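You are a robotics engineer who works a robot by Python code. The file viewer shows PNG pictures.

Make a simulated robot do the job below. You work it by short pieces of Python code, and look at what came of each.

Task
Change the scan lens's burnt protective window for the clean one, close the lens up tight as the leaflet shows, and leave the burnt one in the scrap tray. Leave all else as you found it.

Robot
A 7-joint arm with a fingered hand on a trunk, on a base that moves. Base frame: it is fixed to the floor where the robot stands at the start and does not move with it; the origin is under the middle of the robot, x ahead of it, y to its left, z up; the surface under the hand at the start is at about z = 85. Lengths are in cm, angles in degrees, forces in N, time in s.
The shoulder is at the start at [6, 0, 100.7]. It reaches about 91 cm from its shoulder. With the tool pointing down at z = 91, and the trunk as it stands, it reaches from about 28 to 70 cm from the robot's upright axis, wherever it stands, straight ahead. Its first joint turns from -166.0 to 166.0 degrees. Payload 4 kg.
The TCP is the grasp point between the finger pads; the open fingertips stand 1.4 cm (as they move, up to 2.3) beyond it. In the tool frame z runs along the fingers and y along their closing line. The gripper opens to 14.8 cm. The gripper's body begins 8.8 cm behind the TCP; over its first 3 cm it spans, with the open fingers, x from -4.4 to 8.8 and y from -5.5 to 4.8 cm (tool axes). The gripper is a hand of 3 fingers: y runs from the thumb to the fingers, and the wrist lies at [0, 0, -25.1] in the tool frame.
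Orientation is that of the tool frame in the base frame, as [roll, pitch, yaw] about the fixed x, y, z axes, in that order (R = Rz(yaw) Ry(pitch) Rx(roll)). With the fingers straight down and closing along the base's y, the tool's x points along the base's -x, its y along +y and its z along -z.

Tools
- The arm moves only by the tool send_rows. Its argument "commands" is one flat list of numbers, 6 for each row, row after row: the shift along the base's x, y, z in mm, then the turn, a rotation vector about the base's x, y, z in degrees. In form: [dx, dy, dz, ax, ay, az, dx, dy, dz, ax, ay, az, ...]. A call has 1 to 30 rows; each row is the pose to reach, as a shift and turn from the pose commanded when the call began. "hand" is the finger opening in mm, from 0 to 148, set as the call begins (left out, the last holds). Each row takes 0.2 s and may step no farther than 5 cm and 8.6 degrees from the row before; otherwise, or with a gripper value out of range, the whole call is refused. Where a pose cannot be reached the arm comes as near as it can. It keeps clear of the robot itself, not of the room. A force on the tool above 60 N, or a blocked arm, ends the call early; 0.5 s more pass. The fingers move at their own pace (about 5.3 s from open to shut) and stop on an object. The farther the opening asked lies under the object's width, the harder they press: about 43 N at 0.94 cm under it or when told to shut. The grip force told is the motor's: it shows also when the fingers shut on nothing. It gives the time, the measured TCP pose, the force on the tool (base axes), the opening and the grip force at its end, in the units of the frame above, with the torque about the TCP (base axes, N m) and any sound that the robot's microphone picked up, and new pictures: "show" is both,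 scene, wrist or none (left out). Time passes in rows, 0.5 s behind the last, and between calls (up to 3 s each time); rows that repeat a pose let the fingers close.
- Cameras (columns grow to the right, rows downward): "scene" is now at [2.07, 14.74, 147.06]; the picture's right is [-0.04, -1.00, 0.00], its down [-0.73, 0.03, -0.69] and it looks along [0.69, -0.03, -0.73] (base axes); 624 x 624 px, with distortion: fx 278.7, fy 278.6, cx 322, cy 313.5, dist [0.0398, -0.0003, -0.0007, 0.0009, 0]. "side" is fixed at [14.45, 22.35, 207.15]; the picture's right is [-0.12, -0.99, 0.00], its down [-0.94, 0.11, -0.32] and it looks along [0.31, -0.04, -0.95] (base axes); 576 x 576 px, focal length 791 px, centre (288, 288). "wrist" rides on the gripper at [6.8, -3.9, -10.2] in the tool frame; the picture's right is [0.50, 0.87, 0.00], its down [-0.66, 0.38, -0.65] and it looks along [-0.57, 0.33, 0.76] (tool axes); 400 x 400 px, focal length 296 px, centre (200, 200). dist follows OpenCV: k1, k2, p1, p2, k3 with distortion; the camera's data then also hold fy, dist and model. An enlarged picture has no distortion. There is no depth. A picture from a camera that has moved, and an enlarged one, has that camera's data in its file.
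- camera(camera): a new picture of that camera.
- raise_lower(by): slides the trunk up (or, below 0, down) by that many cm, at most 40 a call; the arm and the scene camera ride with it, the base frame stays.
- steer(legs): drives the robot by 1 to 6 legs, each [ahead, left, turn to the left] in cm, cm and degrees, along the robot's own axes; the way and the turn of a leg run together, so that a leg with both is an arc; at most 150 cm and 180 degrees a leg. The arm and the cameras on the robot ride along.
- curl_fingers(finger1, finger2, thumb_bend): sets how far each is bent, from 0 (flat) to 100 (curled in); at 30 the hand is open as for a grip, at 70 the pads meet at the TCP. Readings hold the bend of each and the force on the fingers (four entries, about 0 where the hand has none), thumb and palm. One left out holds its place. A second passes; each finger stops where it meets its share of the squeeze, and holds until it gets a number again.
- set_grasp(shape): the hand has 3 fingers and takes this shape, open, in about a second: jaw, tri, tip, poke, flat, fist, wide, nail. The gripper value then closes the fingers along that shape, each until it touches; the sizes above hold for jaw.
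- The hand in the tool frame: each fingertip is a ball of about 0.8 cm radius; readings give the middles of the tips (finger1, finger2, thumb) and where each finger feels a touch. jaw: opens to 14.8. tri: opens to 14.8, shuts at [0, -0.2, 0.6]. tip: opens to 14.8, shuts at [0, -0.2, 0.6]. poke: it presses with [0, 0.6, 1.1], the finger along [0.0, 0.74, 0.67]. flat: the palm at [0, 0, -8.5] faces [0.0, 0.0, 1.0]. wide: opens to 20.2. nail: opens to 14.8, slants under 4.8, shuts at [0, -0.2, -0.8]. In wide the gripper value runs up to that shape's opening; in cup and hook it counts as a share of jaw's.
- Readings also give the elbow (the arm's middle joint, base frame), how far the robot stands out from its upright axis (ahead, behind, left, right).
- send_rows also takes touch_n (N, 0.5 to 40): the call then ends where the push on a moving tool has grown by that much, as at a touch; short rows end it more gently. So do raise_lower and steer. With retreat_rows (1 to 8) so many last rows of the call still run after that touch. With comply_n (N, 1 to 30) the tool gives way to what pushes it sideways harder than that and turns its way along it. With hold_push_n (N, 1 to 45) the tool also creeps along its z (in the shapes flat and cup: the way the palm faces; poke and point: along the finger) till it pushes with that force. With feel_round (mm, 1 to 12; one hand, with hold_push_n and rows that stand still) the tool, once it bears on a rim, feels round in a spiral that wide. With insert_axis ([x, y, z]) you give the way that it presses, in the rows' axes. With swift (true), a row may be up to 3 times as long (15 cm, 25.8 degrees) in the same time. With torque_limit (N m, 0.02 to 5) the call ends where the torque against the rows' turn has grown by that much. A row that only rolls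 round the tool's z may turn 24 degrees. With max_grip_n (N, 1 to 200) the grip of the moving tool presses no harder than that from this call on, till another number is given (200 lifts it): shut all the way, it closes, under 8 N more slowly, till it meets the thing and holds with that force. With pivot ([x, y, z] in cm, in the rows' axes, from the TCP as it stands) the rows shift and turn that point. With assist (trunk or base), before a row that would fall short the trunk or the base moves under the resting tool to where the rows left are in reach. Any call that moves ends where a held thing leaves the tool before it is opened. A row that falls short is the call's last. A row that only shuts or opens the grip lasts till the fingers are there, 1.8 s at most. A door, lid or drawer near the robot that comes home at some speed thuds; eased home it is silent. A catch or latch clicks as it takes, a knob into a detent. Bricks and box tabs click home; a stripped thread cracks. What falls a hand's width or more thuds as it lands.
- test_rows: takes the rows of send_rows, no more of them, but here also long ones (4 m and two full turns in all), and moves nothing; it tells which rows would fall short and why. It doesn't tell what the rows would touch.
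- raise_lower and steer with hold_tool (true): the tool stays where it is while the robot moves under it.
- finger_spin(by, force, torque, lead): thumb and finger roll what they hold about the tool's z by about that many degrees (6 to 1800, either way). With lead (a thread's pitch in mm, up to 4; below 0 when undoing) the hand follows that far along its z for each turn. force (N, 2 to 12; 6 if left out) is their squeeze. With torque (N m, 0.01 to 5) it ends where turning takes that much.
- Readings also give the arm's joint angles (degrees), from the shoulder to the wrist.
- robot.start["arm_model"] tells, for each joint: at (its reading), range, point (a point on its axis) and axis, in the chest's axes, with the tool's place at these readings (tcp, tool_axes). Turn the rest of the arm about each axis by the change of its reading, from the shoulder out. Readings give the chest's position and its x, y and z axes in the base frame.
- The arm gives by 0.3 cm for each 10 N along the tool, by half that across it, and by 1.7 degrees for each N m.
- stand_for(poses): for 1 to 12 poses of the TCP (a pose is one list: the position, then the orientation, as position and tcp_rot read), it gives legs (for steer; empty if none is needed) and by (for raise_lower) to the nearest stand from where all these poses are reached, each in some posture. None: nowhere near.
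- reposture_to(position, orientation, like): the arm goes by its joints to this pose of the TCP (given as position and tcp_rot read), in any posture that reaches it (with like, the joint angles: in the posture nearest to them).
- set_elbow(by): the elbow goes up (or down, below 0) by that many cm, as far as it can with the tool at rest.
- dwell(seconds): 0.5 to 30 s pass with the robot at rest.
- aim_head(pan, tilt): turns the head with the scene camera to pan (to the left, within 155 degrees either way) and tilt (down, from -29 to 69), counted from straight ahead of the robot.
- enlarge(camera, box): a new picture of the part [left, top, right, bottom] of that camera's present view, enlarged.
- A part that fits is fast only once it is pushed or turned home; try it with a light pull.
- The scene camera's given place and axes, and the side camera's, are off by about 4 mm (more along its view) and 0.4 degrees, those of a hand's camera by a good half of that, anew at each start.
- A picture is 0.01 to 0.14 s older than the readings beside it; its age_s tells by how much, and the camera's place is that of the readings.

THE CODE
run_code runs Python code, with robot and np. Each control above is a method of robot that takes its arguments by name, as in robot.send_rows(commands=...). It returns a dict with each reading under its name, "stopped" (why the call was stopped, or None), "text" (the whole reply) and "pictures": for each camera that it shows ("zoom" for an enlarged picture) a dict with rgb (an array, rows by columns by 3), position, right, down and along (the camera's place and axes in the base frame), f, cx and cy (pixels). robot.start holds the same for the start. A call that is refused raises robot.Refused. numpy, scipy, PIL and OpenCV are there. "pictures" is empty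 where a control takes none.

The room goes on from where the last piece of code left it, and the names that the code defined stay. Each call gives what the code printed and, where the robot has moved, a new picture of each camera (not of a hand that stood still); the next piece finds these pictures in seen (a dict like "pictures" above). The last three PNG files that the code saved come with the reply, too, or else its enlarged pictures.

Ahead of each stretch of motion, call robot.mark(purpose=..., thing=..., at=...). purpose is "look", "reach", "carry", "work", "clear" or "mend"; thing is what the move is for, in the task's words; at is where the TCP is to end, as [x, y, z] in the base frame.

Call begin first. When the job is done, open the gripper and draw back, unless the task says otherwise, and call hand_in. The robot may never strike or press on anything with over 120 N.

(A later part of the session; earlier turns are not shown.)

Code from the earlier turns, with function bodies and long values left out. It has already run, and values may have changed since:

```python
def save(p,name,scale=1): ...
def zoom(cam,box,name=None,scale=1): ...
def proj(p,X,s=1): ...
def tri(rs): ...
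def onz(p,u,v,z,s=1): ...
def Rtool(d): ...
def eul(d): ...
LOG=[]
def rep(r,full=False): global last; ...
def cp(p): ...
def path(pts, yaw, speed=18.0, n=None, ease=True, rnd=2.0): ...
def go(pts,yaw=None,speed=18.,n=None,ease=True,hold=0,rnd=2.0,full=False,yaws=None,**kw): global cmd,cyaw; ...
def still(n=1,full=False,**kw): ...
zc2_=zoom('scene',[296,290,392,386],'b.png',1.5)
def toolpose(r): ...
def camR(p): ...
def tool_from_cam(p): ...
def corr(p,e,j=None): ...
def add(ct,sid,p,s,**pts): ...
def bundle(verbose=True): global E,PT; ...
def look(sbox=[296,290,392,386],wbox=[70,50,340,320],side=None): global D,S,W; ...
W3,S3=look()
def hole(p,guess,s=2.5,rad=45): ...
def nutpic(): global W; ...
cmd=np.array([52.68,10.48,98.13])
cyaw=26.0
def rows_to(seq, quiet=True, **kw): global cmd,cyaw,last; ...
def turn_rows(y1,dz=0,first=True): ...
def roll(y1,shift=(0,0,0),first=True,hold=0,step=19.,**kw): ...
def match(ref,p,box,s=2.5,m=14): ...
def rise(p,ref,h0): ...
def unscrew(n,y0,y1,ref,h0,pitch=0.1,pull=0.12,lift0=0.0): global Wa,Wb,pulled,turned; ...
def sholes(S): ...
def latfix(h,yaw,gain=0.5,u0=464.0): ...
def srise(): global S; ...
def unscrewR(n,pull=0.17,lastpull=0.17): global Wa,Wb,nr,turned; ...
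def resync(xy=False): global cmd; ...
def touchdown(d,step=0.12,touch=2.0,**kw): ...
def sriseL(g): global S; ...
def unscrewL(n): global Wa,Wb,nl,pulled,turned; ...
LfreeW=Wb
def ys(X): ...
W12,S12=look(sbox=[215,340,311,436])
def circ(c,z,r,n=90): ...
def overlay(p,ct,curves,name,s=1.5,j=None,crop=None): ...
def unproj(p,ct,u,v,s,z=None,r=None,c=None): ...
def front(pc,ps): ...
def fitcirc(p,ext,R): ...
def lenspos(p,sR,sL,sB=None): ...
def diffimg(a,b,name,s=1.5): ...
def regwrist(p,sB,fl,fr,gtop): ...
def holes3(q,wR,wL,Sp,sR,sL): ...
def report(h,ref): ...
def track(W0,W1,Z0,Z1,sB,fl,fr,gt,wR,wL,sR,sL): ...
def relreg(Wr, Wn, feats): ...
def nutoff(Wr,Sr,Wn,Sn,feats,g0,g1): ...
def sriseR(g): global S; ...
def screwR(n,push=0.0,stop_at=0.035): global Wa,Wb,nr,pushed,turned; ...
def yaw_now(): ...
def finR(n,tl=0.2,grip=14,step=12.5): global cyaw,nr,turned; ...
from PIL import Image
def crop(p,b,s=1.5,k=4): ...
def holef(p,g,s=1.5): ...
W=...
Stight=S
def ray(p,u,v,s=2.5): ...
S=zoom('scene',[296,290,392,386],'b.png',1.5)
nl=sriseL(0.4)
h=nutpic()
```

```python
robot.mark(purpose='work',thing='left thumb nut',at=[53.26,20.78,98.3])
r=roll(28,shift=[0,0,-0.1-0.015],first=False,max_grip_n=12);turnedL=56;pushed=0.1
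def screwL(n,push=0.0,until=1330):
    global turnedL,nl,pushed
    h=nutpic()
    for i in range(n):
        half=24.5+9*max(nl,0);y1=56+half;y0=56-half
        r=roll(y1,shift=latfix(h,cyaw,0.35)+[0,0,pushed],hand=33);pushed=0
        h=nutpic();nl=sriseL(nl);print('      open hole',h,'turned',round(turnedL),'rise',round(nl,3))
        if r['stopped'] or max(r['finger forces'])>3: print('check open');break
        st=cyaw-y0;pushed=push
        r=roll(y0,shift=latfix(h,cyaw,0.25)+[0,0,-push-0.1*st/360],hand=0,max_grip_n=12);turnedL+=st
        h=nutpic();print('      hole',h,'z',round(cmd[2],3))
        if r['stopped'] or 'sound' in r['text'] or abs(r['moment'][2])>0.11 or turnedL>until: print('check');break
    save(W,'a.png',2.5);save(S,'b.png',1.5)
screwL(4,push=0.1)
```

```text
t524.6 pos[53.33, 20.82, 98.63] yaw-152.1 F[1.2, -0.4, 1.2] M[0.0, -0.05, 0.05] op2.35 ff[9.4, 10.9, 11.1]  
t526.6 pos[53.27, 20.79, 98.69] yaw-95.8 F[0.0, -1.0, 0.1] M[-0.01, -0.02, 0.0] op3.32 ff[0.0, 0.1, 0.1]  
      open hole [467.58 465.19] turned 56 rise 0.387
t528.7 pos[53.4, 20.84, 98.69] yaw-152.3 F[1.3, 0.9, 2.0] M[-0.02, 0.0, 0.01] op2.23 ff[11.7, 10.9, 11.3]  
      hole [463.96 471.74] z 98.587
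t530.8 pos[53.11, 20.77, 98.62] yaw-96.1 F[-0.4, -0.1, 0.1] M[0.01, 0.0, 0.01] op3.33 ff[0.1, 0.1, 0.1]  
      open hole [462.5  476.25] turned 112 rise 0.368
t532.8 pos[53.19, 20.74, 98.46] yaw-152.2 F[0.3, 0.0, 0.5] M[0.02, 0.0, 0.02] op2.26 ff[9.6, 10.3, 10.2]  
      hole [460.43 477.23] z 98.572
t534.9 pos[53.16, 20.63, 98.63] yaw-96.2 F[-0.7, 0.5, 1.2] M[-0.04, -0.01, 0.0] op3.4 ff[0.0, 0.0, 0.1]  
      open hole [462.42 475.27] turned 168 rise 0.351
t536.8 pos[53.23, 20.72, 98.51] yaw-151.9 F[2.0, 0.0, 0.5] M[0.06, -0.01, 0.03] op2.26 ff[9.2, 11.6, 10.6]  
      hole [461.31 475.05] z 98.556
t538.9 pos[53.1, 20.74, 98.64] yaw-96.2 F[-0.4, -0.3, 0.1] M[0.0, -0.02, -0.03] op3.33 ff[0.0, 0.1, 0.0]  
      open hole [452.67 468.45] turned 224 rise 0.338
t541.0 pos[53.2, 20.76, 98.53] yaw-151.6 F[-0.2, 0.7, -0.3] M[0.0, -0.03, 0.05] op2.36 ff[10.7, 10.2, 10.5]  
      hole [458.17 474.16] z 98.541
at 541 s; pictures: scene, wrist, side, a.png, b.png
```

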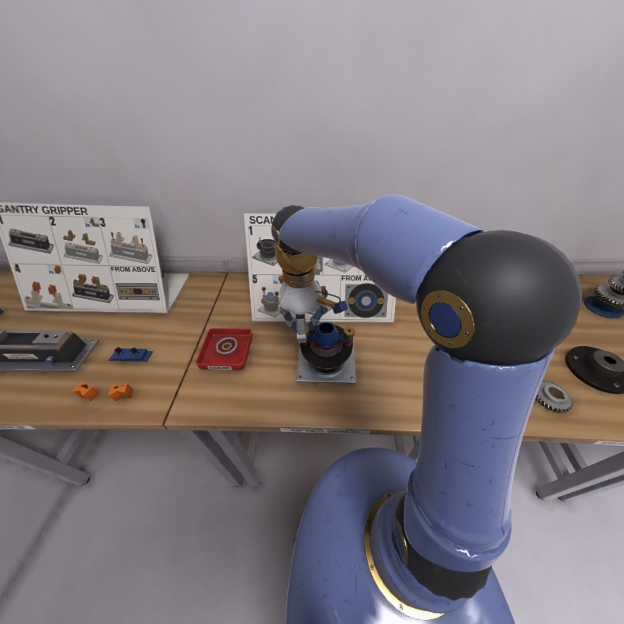

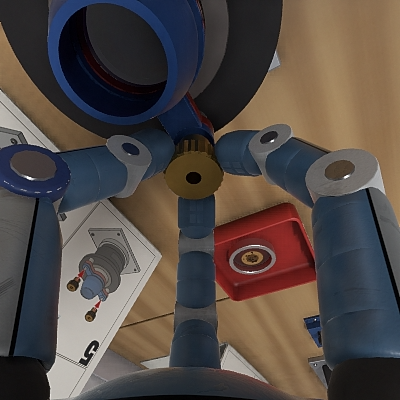

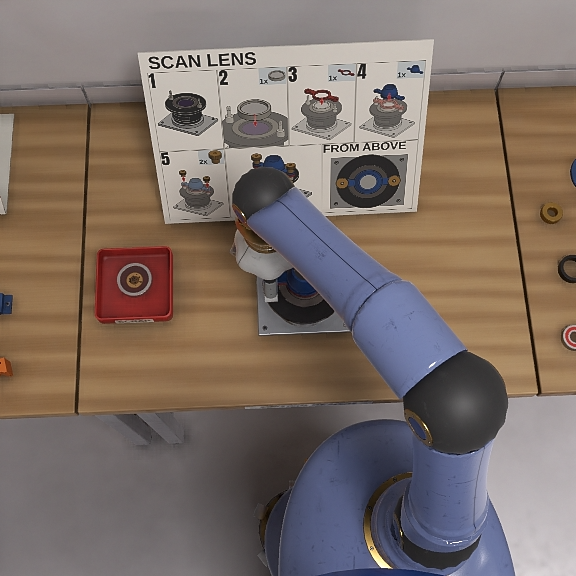

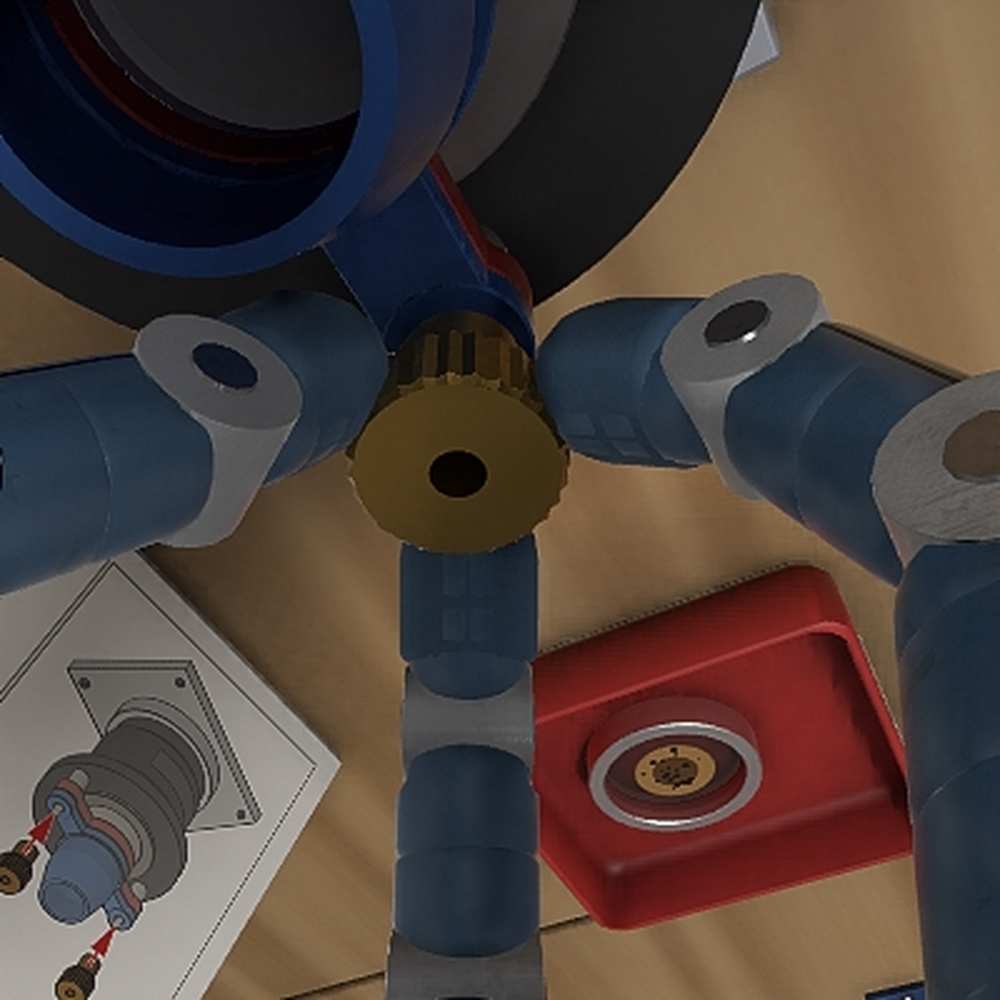

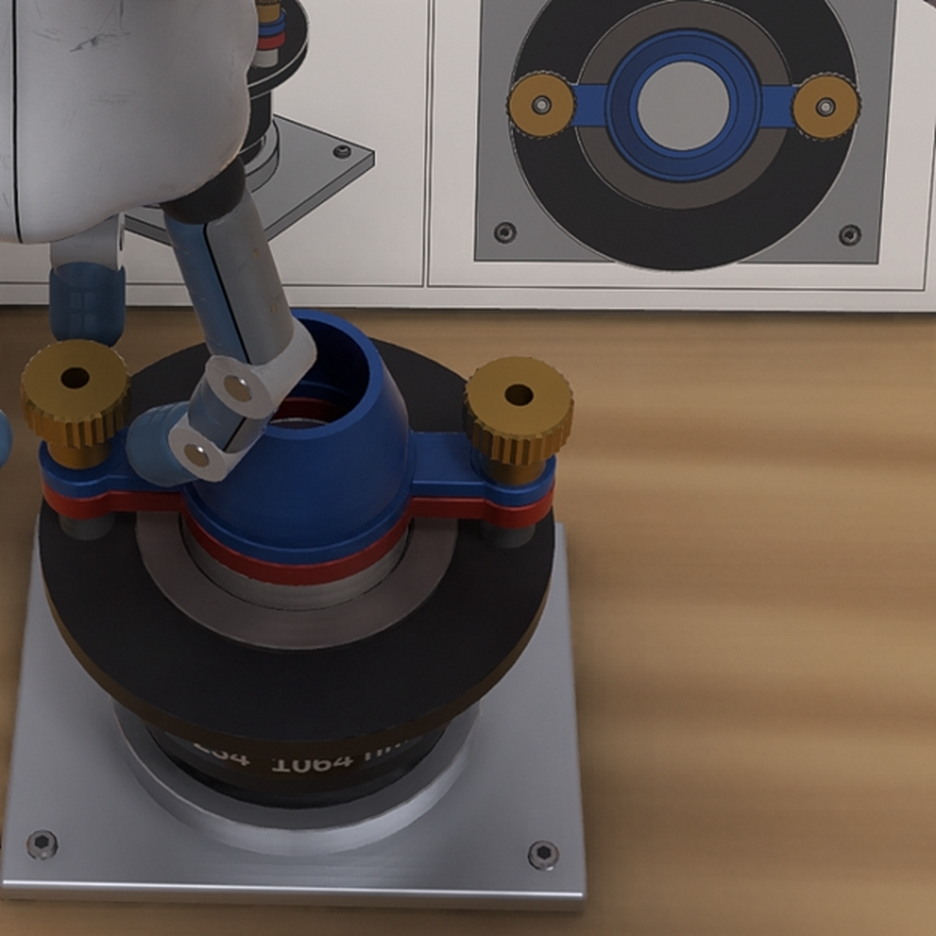

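```python
screwL(10)
```

```text
t543.1 pos[53.28, 20.86, 98.67] yaw-96.5 F[-0.3, 0.2, 0.0] M[0.01, -0.05, -0.02] op3.36 ff[0.0, 0.0, 0.1]  
      open hole [465.56 469.21] turned 279 rise 0.325
t545.2 pos[53.38, 20.87, 98.48] yaw-151.6 F[-0.7, 0.6, 0.2] M[-0.01, -0.01, 0.01] op2.41 ff[10.4, 9.4, 9.4]  
      hole [463.84 468.98] z 98.626
t547.4 pos[53.33, 20.67, 98.58] yaw-96.5 F[0.5, -0.3, 0.2] M[-0.03, 0.07, 0.01] op3.37 ff[0.1, 0.0, 0.0]  
      open hole [465.02 472.62] turned 334 rise 0.305
t549.5 pos[53.33, 20.76, 98.55] yaw-151.5 F[-0.5, -2.3, 0.3] M[-0.01, 0.02, 0.02] op2.35 ff[10.1, 9.4, 10.9]  
      hole [463.53 474.6 ] z 98.611
t551.6 pos[53.39, 20.83, 98.42] yaw-96.7 F[-0.2, -0.1, -0.2] M[-0.01, -0.02, 0.03] op3.18 ff[0.1, 0.1, 0.0]  
      open hole [469.75 475.27] turned 389 rise 0.295
t553.6 pos[53.29, 20.6, 98.44] yaw-151.7 F[2.2, -0.2, -0.3] M[-0.02, -0.05, 0.02] op2.0 ff[8.9, 9.9, 10.7]  
      hole [467.28 479.94] z 98.595
t555.7 pos[53.35, 20.8, 98.59] yaw-96.4 F[0.7, 0.3, -1.0] M[0.02, 0.03, -0.01] op3.31 ff[0.1, 0.1, 0.0]  
      open hole [466.61 470.99] turned 444 rise 0.281
t557.7 pos[53.3, 20.77, 98.54] yaw-150.9 F[-2.1, 0.9, -0.1] M[-0.01, -0.02, 0.02] op2.23 ff[8.9, 8.6, 8.8]  
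      hole [468.44 478.21] z 98.58
t559.9 pos[53.25, 20.85, 98.66] yaw-97.1 F[-0.9, -0.1, 0.8] M[0.0, 0.01, 0.0] op3.24 ff[0.1, 0.0, 0.0]  
      open hole [461.71 463.66] turned 498 rise 0.26
t561.8 pos[53.31, 20.71, 98.45] yaw-151.0 F[0.8, 0.5, 0.2] M[-0.03, -0.02, 0.02] op2.24 ff[10.6, 9.7, 10.3]  
      hole [464.68 466.39] z 98.565
t563.8 pos[53.24, 20.69, 98.64] yaw-97.0 F[0.1, 0.7, 0.7] M[0.02, -0.02, 0.01] op3.27 ff[0.1, 0.0, 0.1]  
      open hole [461.56 473.6 ] turned 552 rise 0.245
t565.9 pos[53.27, 20.69, 98.62] yaw-151.0 F[2.5, -0.1, -0.3] M[-0.01, -0.02, 0.01] op2.05 ff[8.7, 9.8, 11.3]  
      hole [465.09 473.5 ] z 98.55
t568.0 pos[53.23, 20.69, 98.66] yaw-97.2 F[0.3, 0.0, 0.5] M[-0.01, 0.0, 0.01] op3.29 ff[0.0, 0.0, 0.1]  
      open hole [462.68 472.15] turned 606 rise 0.236
t570.0 pos[53.25, 20.68, 98.64] yaw-150.6 F[-0.5, -0.7, 0.2] M[0.0, 0.01, -0.01] op2.14 ff[10.0, 9.3, 10.4]  
      hole [463.5  472.85] z 98.536
t572.1 pos[53.33, 20.83, 98.58] yaw-97.3 F[0.0, -0.2, -0.3] M[0.0, -0.01, -0.03] op3.17 ff[0.0, 0.1, 0.0]  
      open hole [465.88 466.07] turned 659 rise 0.218
t574.1 pos[53.17, 20.72, 98.56] yaw-150.5 F[-0.6, -0.1, 1.3] M[-0.01, 0.01, 0.02] op2.15 ff[10.8, 10.4, 11.2]  
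      hole [465.22 474.79] z 98.521
t576.1 pos[53.28, 20.73, 98.48] yaw-97.5 F[-0.2, -0.7, -0.4] M[0.0, 0.02, 0.03] op3.15 ff[0.0, 0.1, 0.0]  
      open hole [464.29 471.05] turned 712 rise 0.204
t578.0 pos[53.36, 20.78, 98.46] yaw-150.4 F[-0.4, -0.6, -1.1] M[0.01, -0.01, 0.02] op2.15 ff[9.8, 8.6, 9.5]  
      hole [463.6  473.43] z 98.506
t580.1 pos[53.28, 20.75, 98.6] yaw-97.5 F[0.6, -0.6, 0.0] M[0.02, 0.02, 0.02] op3.35 ff[0.0, 0.1, 0.0]  
      open hole [465.94 466.4 ] turned 765 rise 0.188
t582.4 pos[53.33, 20.72, 98.53] yaw-150.3 F[0.3, -0.6, 0.2] M[0.02, 0.03, 0.0] op2.17 ff[8.4, 6.9, 8.3]  
      hole [466.72 471.7 ] z 98.491
at 582 s; pictures: scene, wrist, side, a.png, b.png
```

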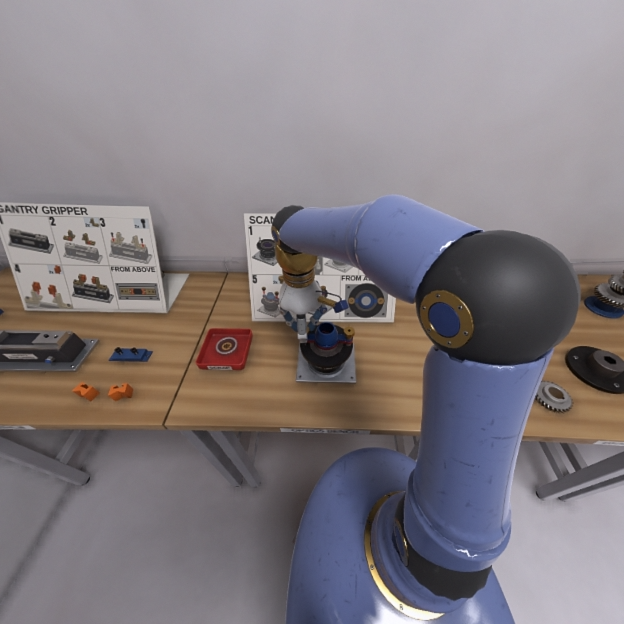

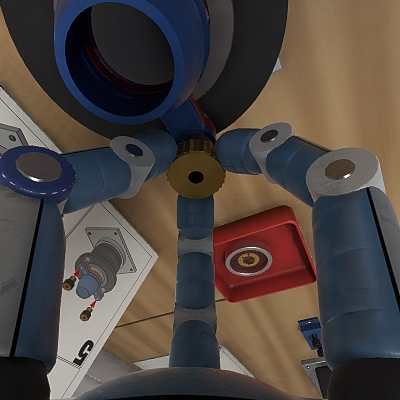

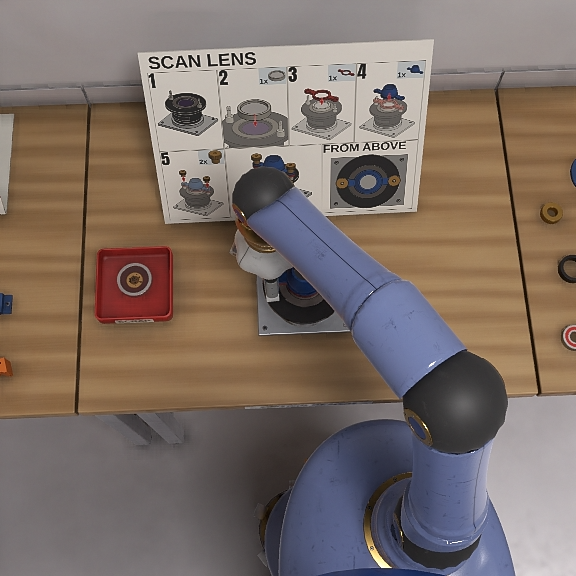

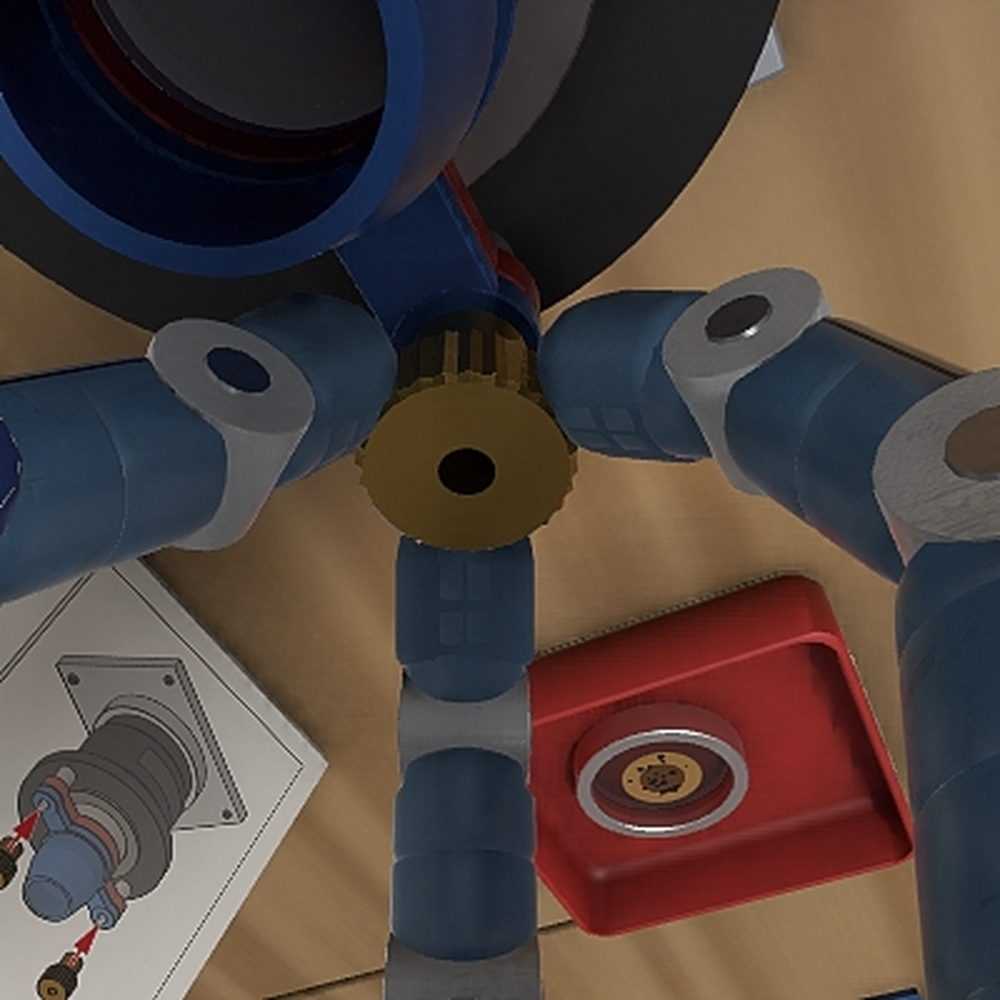

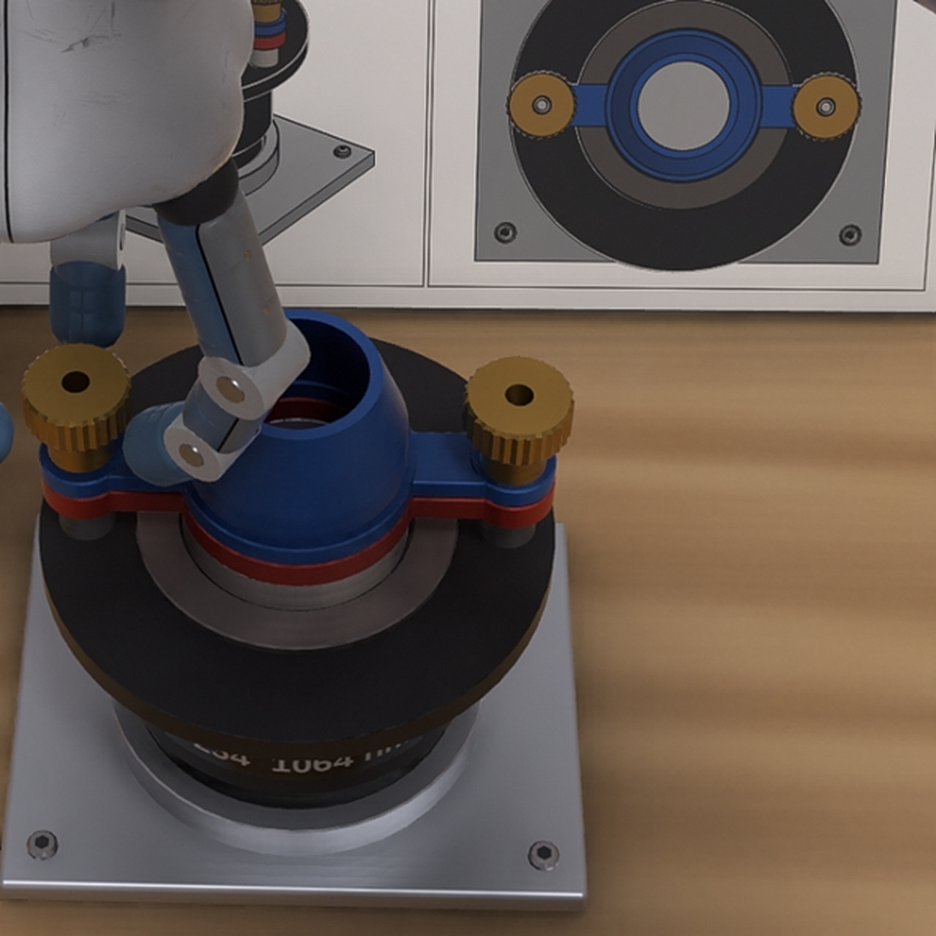

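```python
screwL(12,until=1340)
```

```text
t584.5 pos[53.36, 20.77, 98.52] yaw-97.7 F[-0.5, 0.6, 0.2] M[0.04, 0.02, 0.0] op3.25 ff[0.1, 0.1, 0.0]  
      open hole [469.29 471.73] turned 818 rise 0.176
t586.4 pos[53.3, 20.71, 98.49] yaw-150.4 F[0.4, -1.1, 0.0] M[-0.01, -0.01, 0.08] op2.04 ff[9.1, 8.8, 10.2]  
      hole [464.61 474.96] z 98.477
t588.5 pos[53.15, 20.6, 98.37] yaw-97.6 F[0.1, -0.3, -0.2] M[0.02, 0.02, 0.03] op3.32 ff[0.0, 0.0, 0.1]  
      open hole [457.09 472.79] turned 870 rise 0.156
t590.6 pos[53.19, 20.61, 98.34] yaw-150.1 F[0.2, 0.3, -0.5] M[-0.02, -0.02, 0.07] op2.23 ff[10.2, 9.6, 10.6]  
      hole [461.62 475.44] z 98.462
t592.6 pos[53.19, 20.64, 98.33] yaw-98.1 F[-0.3, 0.0, -0.4] M[-0.03, 0.03, -0.01] op3.15 ff[0.0, 0.0, 0.1]  
      open hole [460.57 472.67] turned 922 rise 0.143
t594.8 pos[53.35, 20.75, 98.44] yaw-149.8 F[-0.1, -1.2, -0.4] M[-0.04, -0.01, 0.02] op1.99 ff[10.8, 9.9, 12.0]  
      hole [466.73 476.16] z 98.448
t596.9 pos[53.33, 20.72, 98.53] yaw-98.0 F[0.3, 0.5, -0.2] M[0.01, 0.0, 0.03] op3.35 ff[0.0, 0.1, 0.0]  
      open hole [467.   472.67] turned 974 rise 0.131
t599.0 pos[53.35, 20.75, 98.43] yaw-149.7 F[-0.3, -0.4, 0.7] M[0.0, -0.01, 0.03] op2.05 ff[11.3, 10.6, 10.3]  
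      hole [464.67 474.65] z 98.434
t601.0 pos[53.29, 20.8, 98.44] yaw-98.2 F[-0.5, -0.2, 0.6] M[0.0, 0.05, 0.02] op3.3 ff[0.0, 0.0, 0.0]  
      open hole [461.87 467.28] turned 1026 rise 0.116
t602.9 pos[53.36, 20.75, 98.49] yaw-149.6 F[-1.0, 0.2, -0.1] M[0.0, -0.02, 0.02] op2.19 ff[9.5, 9.2, 9.8]  
      hole [464.91 467.5 ] z 98.419
t605.0 pos[53.32, 20.78, 98.46] yaw-98.3 F[0.0, 1.0, 0.5] M[0.0, 0.01, -0.01] op3.4 ff[0.0, 0.1, 0.0]  
      open hole [466.26 467.27] turned 1077 rise 0.104
t607.1 pos[53.32, 20.76, 98.39] yaw-149.4 F[-0.2, -0.1, 0.7] M[0.0, -0.02, 0.04] op2.19 ff[10.7, 9.8, 10.4]  
      hole [466.67 469.8 ] z 98.405
t609.2 pos[53.25, 20.75, 98.47] yaw-98.6 F[-0.4, 0.7, 0.2] M[-0.01, -0.03, 0.01] op3.27 ff[0.0, 0.1, 0.1]  
      open hole [462.58 467.69] turned 1128 rise 0.089
t611.1 pos[53.24, 20.85, 98.32] yaw-149.6 F[-1.0, -0.9, 0.3] M[0.01, -0.02, 0.03] op2.26 ff[10.4, 9.8, 10.7]  
      hole [465.06 472.86] z 98.391
t613.2 pos[53.28, 20.87, 98.46] yaw-98.4 F[-0.4, 0.0, -0.2] M[0.02, 0.0, 0.01] op3.3 ff[0.1, 0.1, 0.0]  
      open hole [468.19 467.9 ] turned 1179 rise 0.066
t615.1 pos[53.31, 20.84, 98.35] yaw-149.7 F[-0.9, -0.3, 0.6] M[-0.02, -0.02, 0.05] op2.23 ff[9.7, 8.6, 9.0]  
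      hole [463.81 471.34] z 98.377
t617.2 pos[53.26, 20.79, 98.39] yaw-98.6 F[0.3, 0.3, -0.5] M[-0.04, 0.0, 0.01] op3.19 ff[0.1, 0.0, 0.1]  
      open hole [463.19 466.01] turned 1230 rise 0.059
t619.1 pos[53.39, 20.79, 98.4] yaw-149.2 F[-0.4, -0.4, -1.0] M[0.0, -0.02, -0.01] op2.0 ff[10.2, 9.4, 9.5]  
      hole [464.48 468.76] z 98.363
t621.2 pos[53.25, 20.84, 98.38] yaw-98.7 F[-0.1, 0.9, 0.7] M[-0.02, -0.01, 0.01] op3.31 ff[0.0, 0.0, 0.1]  
      open hole [464.12 464.74] turned 1280 rise 0.047
t623.1 pos[53.25, 20.8, 98.21] yaw-149.2 F[2.2, 3.3, -0.1] M[0.05, -0.01, 0.03] op2.29 ff[10.5, 11.1, 10.9]  
      hole [464.02 470.05] z 98.349
t625.1 pos[53.35, 20.74, 98.37] yaw-98.9 F[0.4, -0.1, -0.4] M[-0.01, -0.01, 0.01] op3.34 ff[0.1, 0.0, 0.0]  
      open hole [465.85 468.09] turned 1330 rise 0.027
t627.2 pos[53.35, 20.67, 98.32] yaw-149.1 F[-0.9, -0.8, 0.4] M[0.0, -0.03, 0.03] op2.12 ff[10.4, 8.8, 10.7]  
      hole [468.02 468.26] z 98.335
check
at 627 s; pictures: scene, wrist, side, a.png, b.png
```

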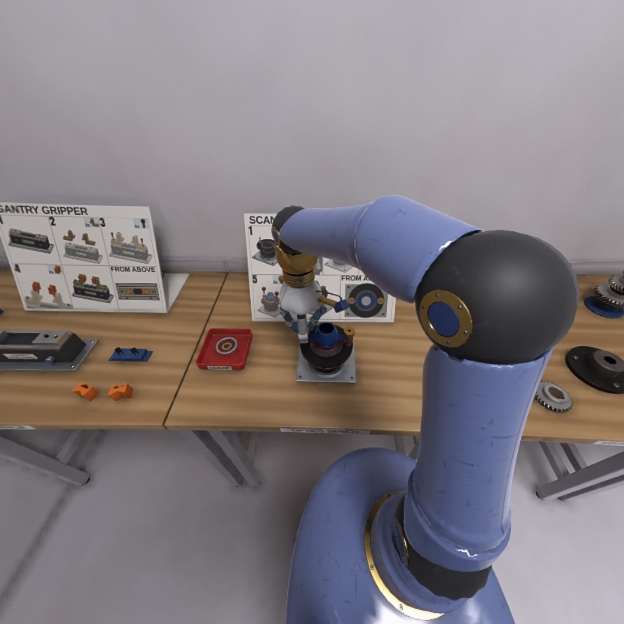

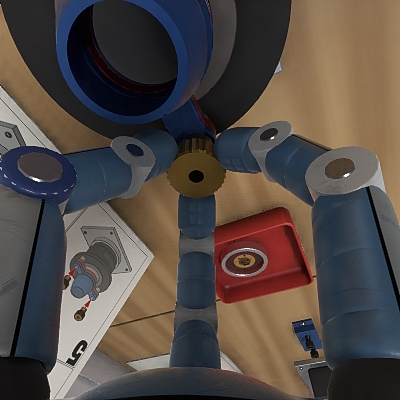

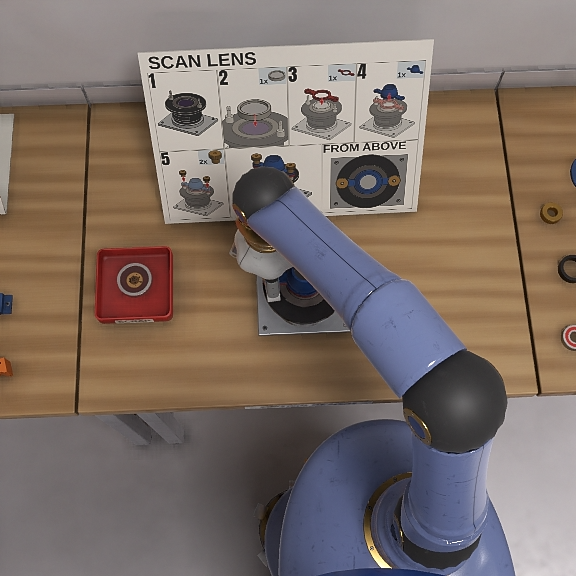

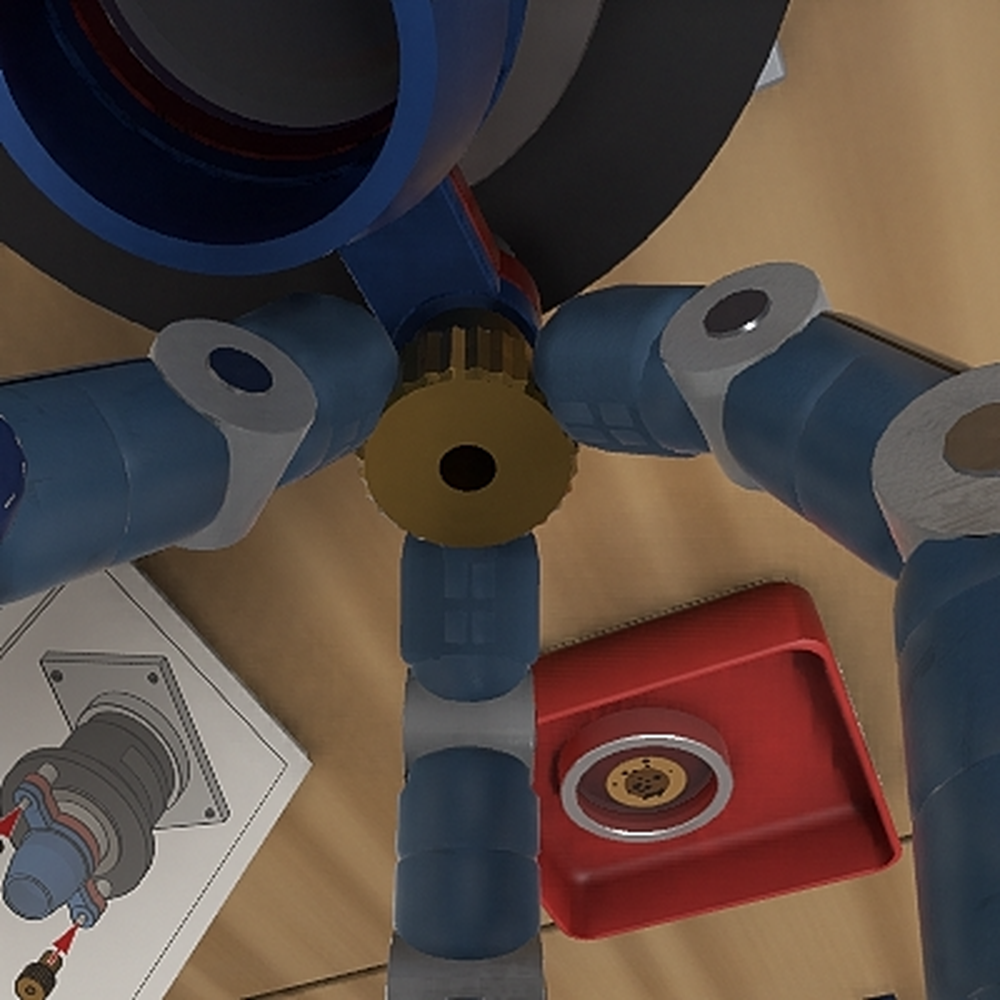

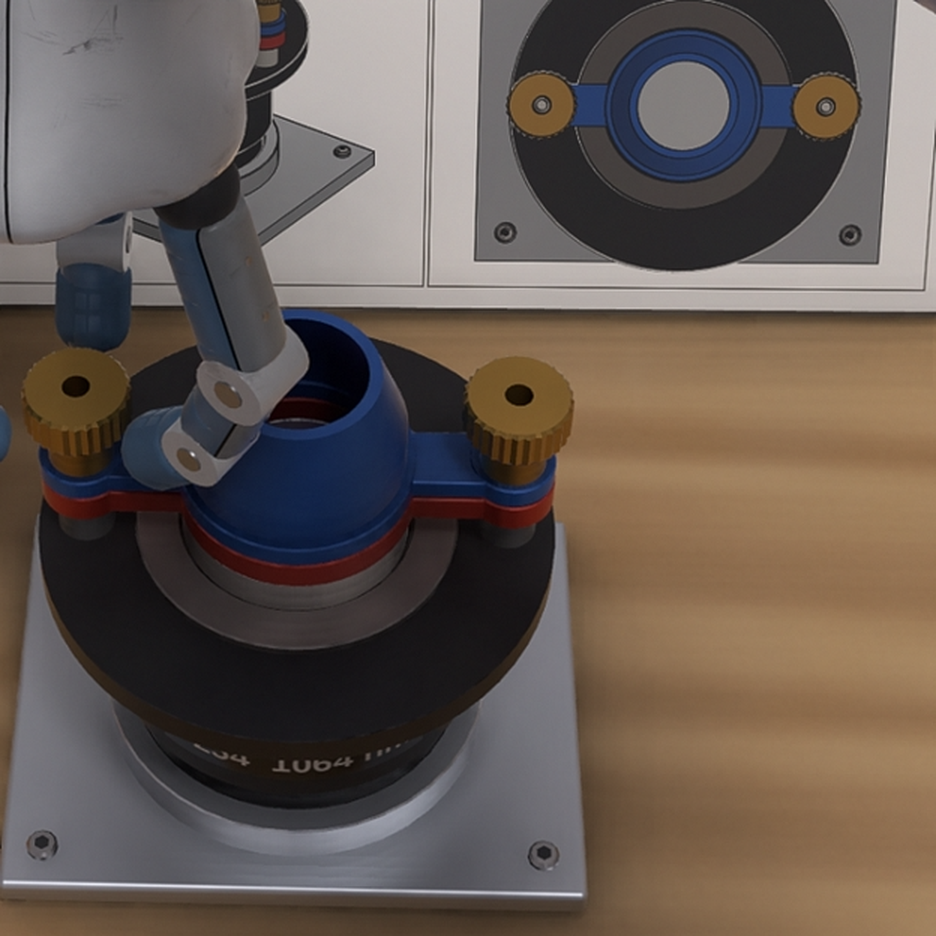

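```python
def finL(n,tl=0.2,grip=14,step=12.5):
    global turnedL,nl,cyaw
    h=nutpic()
    for i in range(n):
        half=24.5;y1=56+half;y0=56-half
        r=roll(y1,shift=latfix(h,cyaw,0.35),hand=33)
        h=nutpic();nl=sriseL(nl);print('      open hole',h,'turned',round(turnedL),'rise',round(nl,3))
        if r['stopped'] or max(r['finger forces'])>3: break
        ys=cyaw
        r=roll(y0,shift=latfix(h,cyaw,0.25)+[0,0,-0.012],hand=0,max_grip_n=grip,step=step,torque_limit=tl)
        if r['stopped']: cyaw=yaw_now()
        turnedL+=ys-cyaw
        h=nutpic();print('      turned',round(turnedL),'hole',h,'z',round(cmd[2],3),'yaw',cyaw,r['fingertips'])
        if r['stopped'] or 'sound' in r['text'] or abs(r['moment'][2])>0.11: print(r['text']);break
    save(W,'a.png',2.5);save(S,'b.png',1.5)
finL(4)
```

```text
t629.3 pos[53.17, 20.87, 98.53] yaw-99.1 F[0.8, -0.2, -0.4] M[-0.01, -0.01, 0.01] op3.2 ff[0.0, 0.0, 0.0]  
      open hole [468.45 464.78] turned 1380 rise 0.017
t631.3 pos[53.31, 20.78, 98.33] yaw-148.7 F[2.7, -2.1, -0.2] M[-0.02, 0.0, 0.03] op2.0 ff[12.6, 11.5, 15.3]  
      turned 1429 hole [464.38 469.35] z 98.323 yaw 31.5 [[1.59, 0.9, 0.58], [-1.45, 0.85, 0.46], [-0.02, -1.82, 0.62]]
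t633.4 pos[53.23, 20.79, 98.37] yaw-99.2 F[-0.4, -0.4, 0.0] M[0.01, -0.01, -0.04] op3.4 ff[0.0, 0.1, 0.1]  
      open hole [460.66 465.76] turned 1429 rise 0.002
t635.5 pos[53.27, 20.8, 98.3] yaw-148.6 F[0.6, 1.4, -0.4] M[0.01, -0.03, 0.02] op2.35 ff[10.8, 11.4, 10.2]  
      turned 1478 hole [463.3  469.36] z 98.311 yaw 31.5 [[1.58, 0.92, 0.5], [-1.51, 0.93, 0.54], [-0.01, -1.83, 0.52]]
t637.6 pos[53.25, 20.72, 98.43] yaw-99.2 F[-0.6, -0.5, 0.2] M[-0.02, 0.02, 0.0] op3.42 ff[0.0, 0.1, 0.0]  
      open hole [463.75 467.2 ] turned 1478 rise -0.004
t639.9 pos[53.25, 20.84, 98.33] yaw-148.5 F[-0.6, -0.2, 0.4] M[0.01, 0.01, 0.1] op2.04 ff[10.5, 8.8, 10.0]  
      turned 1527 hole [463.54 468.26] z 98.299 yaw 31.5 [[1.59, 0.81, 0.61], [-1.5, 1.01, 0.61], [0.05, -1.84, 0.65]]
t641.9 pos[53.25, 20.8, 98.31] yaw-99.3 F[0.5, 0.0, 0.3] M[-0.02, 0.0, 0.0] op3.13 ff[0.0, 0.0, 0.0]  
      open hole [463.96 473.95] turned 1527 rise -0.011
t644.6 pos[53.24, 20.79, 98.28] yaw-148.1 F[-1.8, -1.3, -0.8] M[0.0, -0.02, 0.15] op2.03 ff[12.2, 12.0, 12.5]  
      turned 1576 hole [464.45 474.32] z 98.287 yaw 31.5 [[1.54, 0.74, 0.54], [-1.56, 0.97, 0.54], [-0.03, -1.76, 0.62]]
time_s: 644.6
position: [53.24, 20.79, 98.28]
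tcp_rot: [-179.9, -0.2, -148.1]
contact_force: [-1.8, -1.3, -0.8]
moment: [0.0, -0.02, 0.15]
opening: 2.03
grasp_force: 13.9
shape: tip
bend: [65.0, 65.0, 64.0]
finger forces: [12.2, 12.0, 0.1, 0.0, 12.5, 0.0]
fingertips: [[1.54, 0.74, 0.54], [-1.56, 0.97, 0.54], [-0.03, -1.76, 0.62]]
touch: [[1.2, 0.54, 0.56], [-1.05, 0.67, 0.56], [0.03, -1.28, 0.6]]
joint angles: [-5.2, 12.3, 23.6, 102.1, -5.6, 66.7, -91.3]
elbow: [26.16, 5.32, 132.57]
joints allow a turn about the tool's z of: [270.0, -130.0]
trunk travel left (down, up): [-44.2, 14.8]
robot x, y, heading: [10.11, 2.87, 0.2]
stands out: [48.5, 33.2, 32.9, 29.3]
chest position: [9.99, 3.01, 100.64]
chest axes: [[1.0, 0.0, -0.0002], [0.0, 1.0, -0.0001], [0.0002, 0.0001, 1.0]]
head pan, tilt: [-2.6, 46.7]
at 645 s; pictures: scene, wrist, side, a.png, b.png
```

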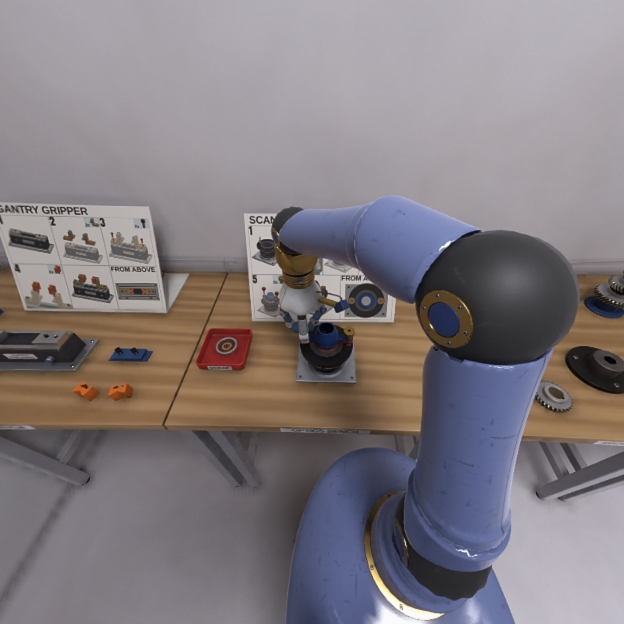

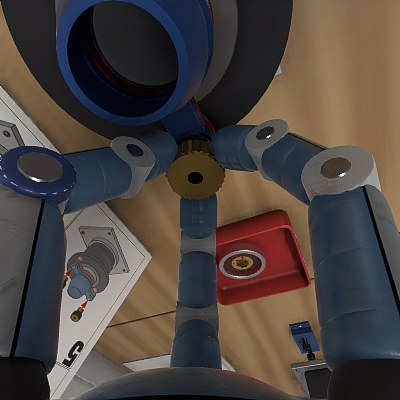

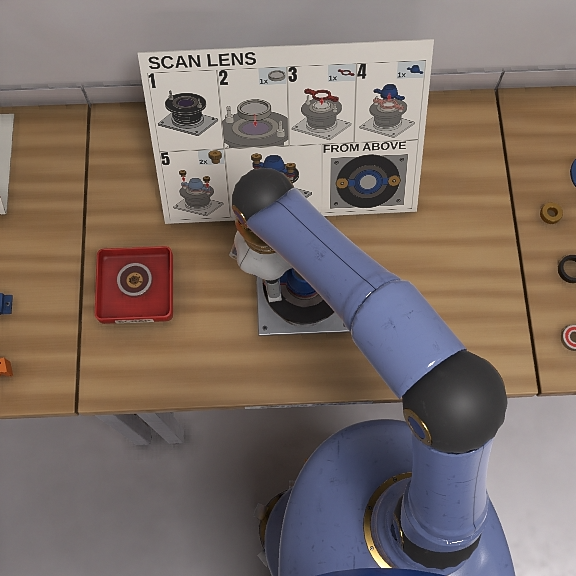

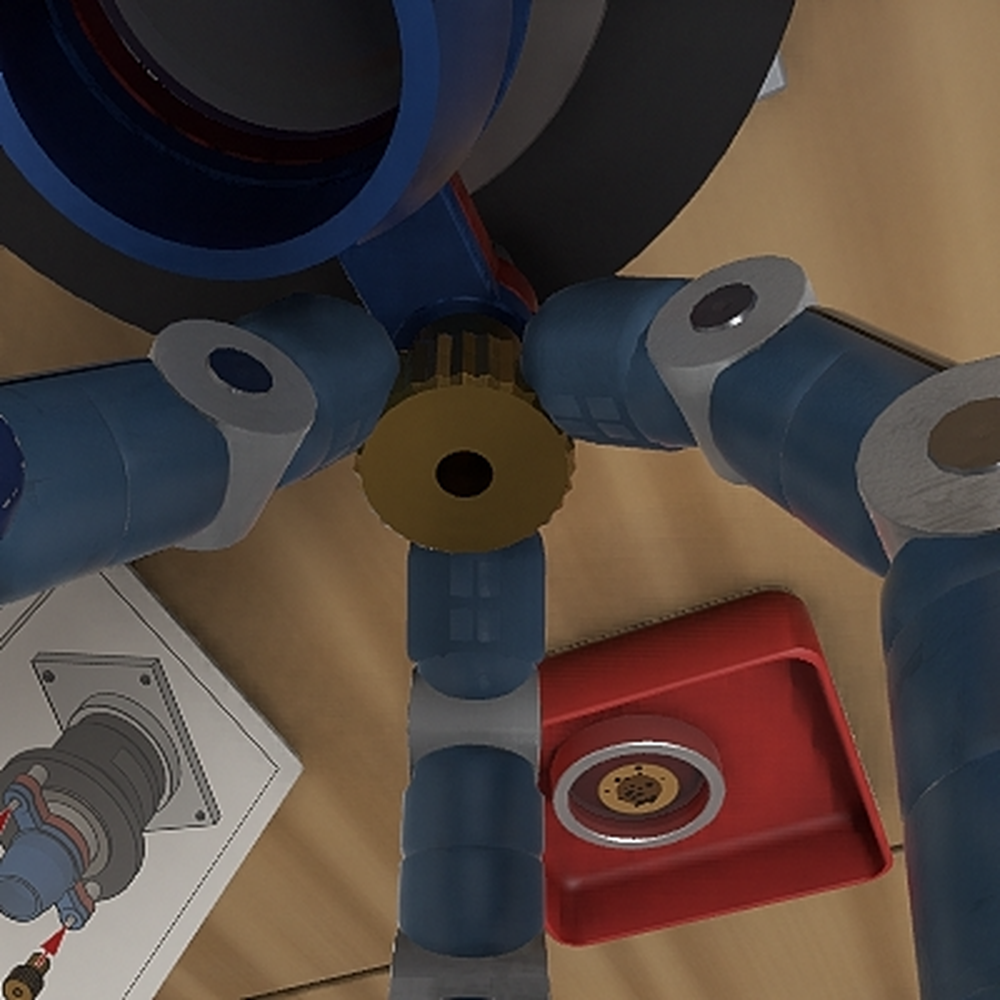

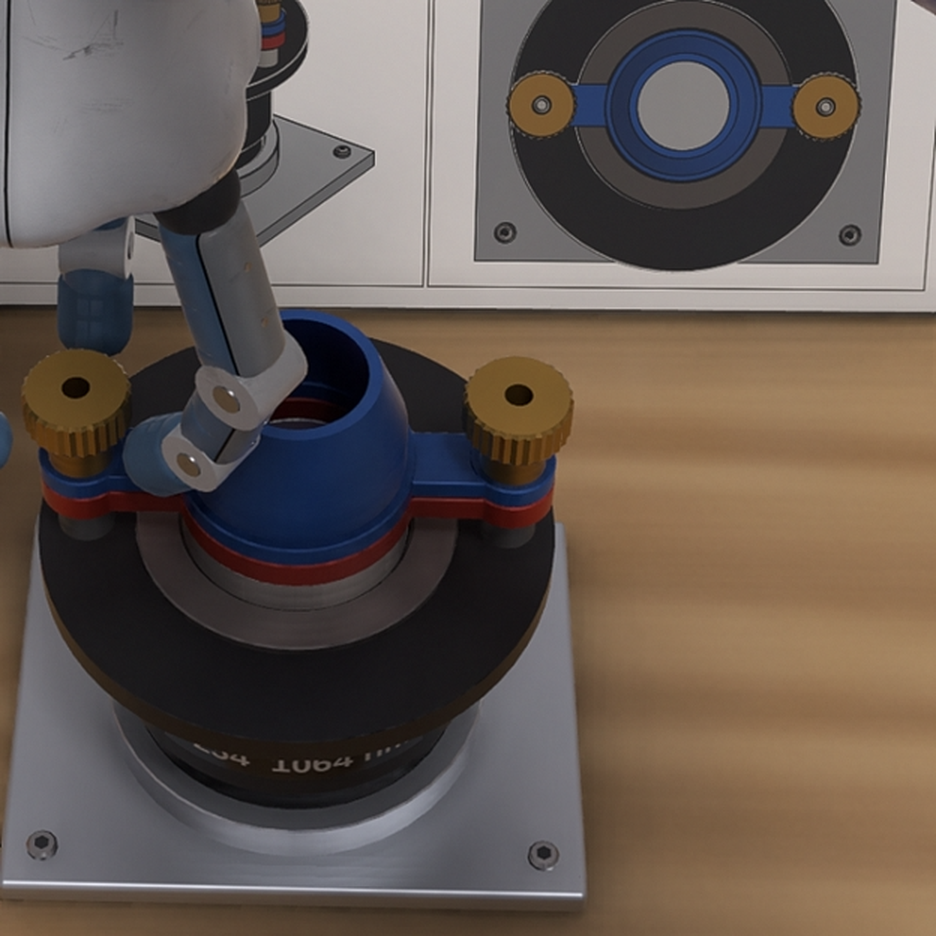

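```python
Sopen=S;Wheld=W
L=[l for l in LOG if 130<l['time_s']<267 and l['position'][1]>19]
for l in L[:10]: print(l['time_s'],l['position'],l['tcp_rot'][2],l['moment'],l['opening'],l['grasp_force'],l['stopped'])
print('undo torques',[l['moment'][2] for l in L if l['opening']<2.7])
print('undo R',[l['moment'][2] for l in LOG if l['time_s']<135 and l['opening']<2.7 and l['position'][1]<12])
for nm,p in dict(Stight=Stight,Sopen=Sopen).items():
    d=match(S3,p,(150,640,450,790),s=1.5,m=5)
    print(nm,'flange',d,'R',holef(p,(519.5,394))-d-holef(S3,(519.5,394)),'R tmpl',match(S3,p,(490,350,580,425),s=1.5,m=5)-d)
print('L',holef(Sopen,(75.9,387))-d-holef(S3,(75.9,387)),match(S3,Sopen,(15,342,125,420),s=1.5,m=5)-d)
ims=[crop(p,b,k=5) for p,b in [(zc2_,(10,335,160,510)),(Sopen,(10,335,160,510)),(S3,(450,345,600,520)),(Sopen,(450,345,600,520))]]
im=Image.new('RGB',(ims[0].width*2,ims[0].height*2))
for i,c in enumerate(ims): im.paste(c,((i%2)*c.width,(i//2)*ims[0].height))
im.save('a.png')
```

```text
145.2 [53.39, 20.8, 98.17] -144.2 [-0.01, 0.02, -0.02] 3.53 0.0 None
147.3 [53.46, 20.84, 98.12] -138.3 [-0.02, 0.01, -0.06] 1.97 16.7 None
148.6 [53.31, 20.89, 98.11] -98.9 [0.03, 0.0, -0.02] 1.98 16.1 None
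151.2 [53.29, 20.85, 98.15] -149.1 [0.02, -0.01, -0.01] 3.19 0.1 None
153.1 [53.28, 20.84, 98.14] -98.8 [0.01, -0.01, -0.02] 1.97 8.6 None
155.2 [53.47, 20.89, 98.22] -149.3 [-0.02, -0.02, 0.0] 3.32 0.0 None
157.3 [53.17, 20.82, 98.28] -98.5 [-0.01, -0.02, -0.04] 2.31 8.4 None
159.1 [53.26, 20.97, 98.36] -149.7 [-0.01, 0.01, -0.01] 3.27 0.0 None
161.2 [53.25, 20.83, 98.25] -98.2 [0.0, 0.04, -0.03] 2.15 12.5 None
163.2 [53.29, 20.85, 98.29] -149.8 [-0.03, 0.01, 0.01] 3.27 0.1 None
undo torques [-0.06, -0.02, -0.02, -0.04, -0.03, -0.01, -0.02, -0.01, -0.02, -0.01, -0.04, -0.03, -0.04, 0.01, -0.05, -0.02, -0.02, -0.02, -0.04, -0.03, -0.04, -0.04, -0.01, -0.01, 0.0, -0.01, -0.04, -0.02, 0.0]
undo R [-0.06, -0.02, -0.04, -0.01, -0.02, -0.01, -0.04, -0.03, -0.06, -0.06, -0.02, -0.02, -0.04, -0.05, -0.02, -0.01, -0.05, -0.03, -0.05, 0.0, 0.01, -0.01, 0.0, -0.05, -0.04, -0.05, 0.03]
Stight flange [0.27 0.  ] R [0.35 0.34] R tmpl [0.33 1.05]
Sopen flange [-0.08  0.3 ] R [0.   0.24] R tmpl [-0.01  0.29]
L [0.08 0.24] [-0.    0.56]
at 645 s; pictures: a.png
```

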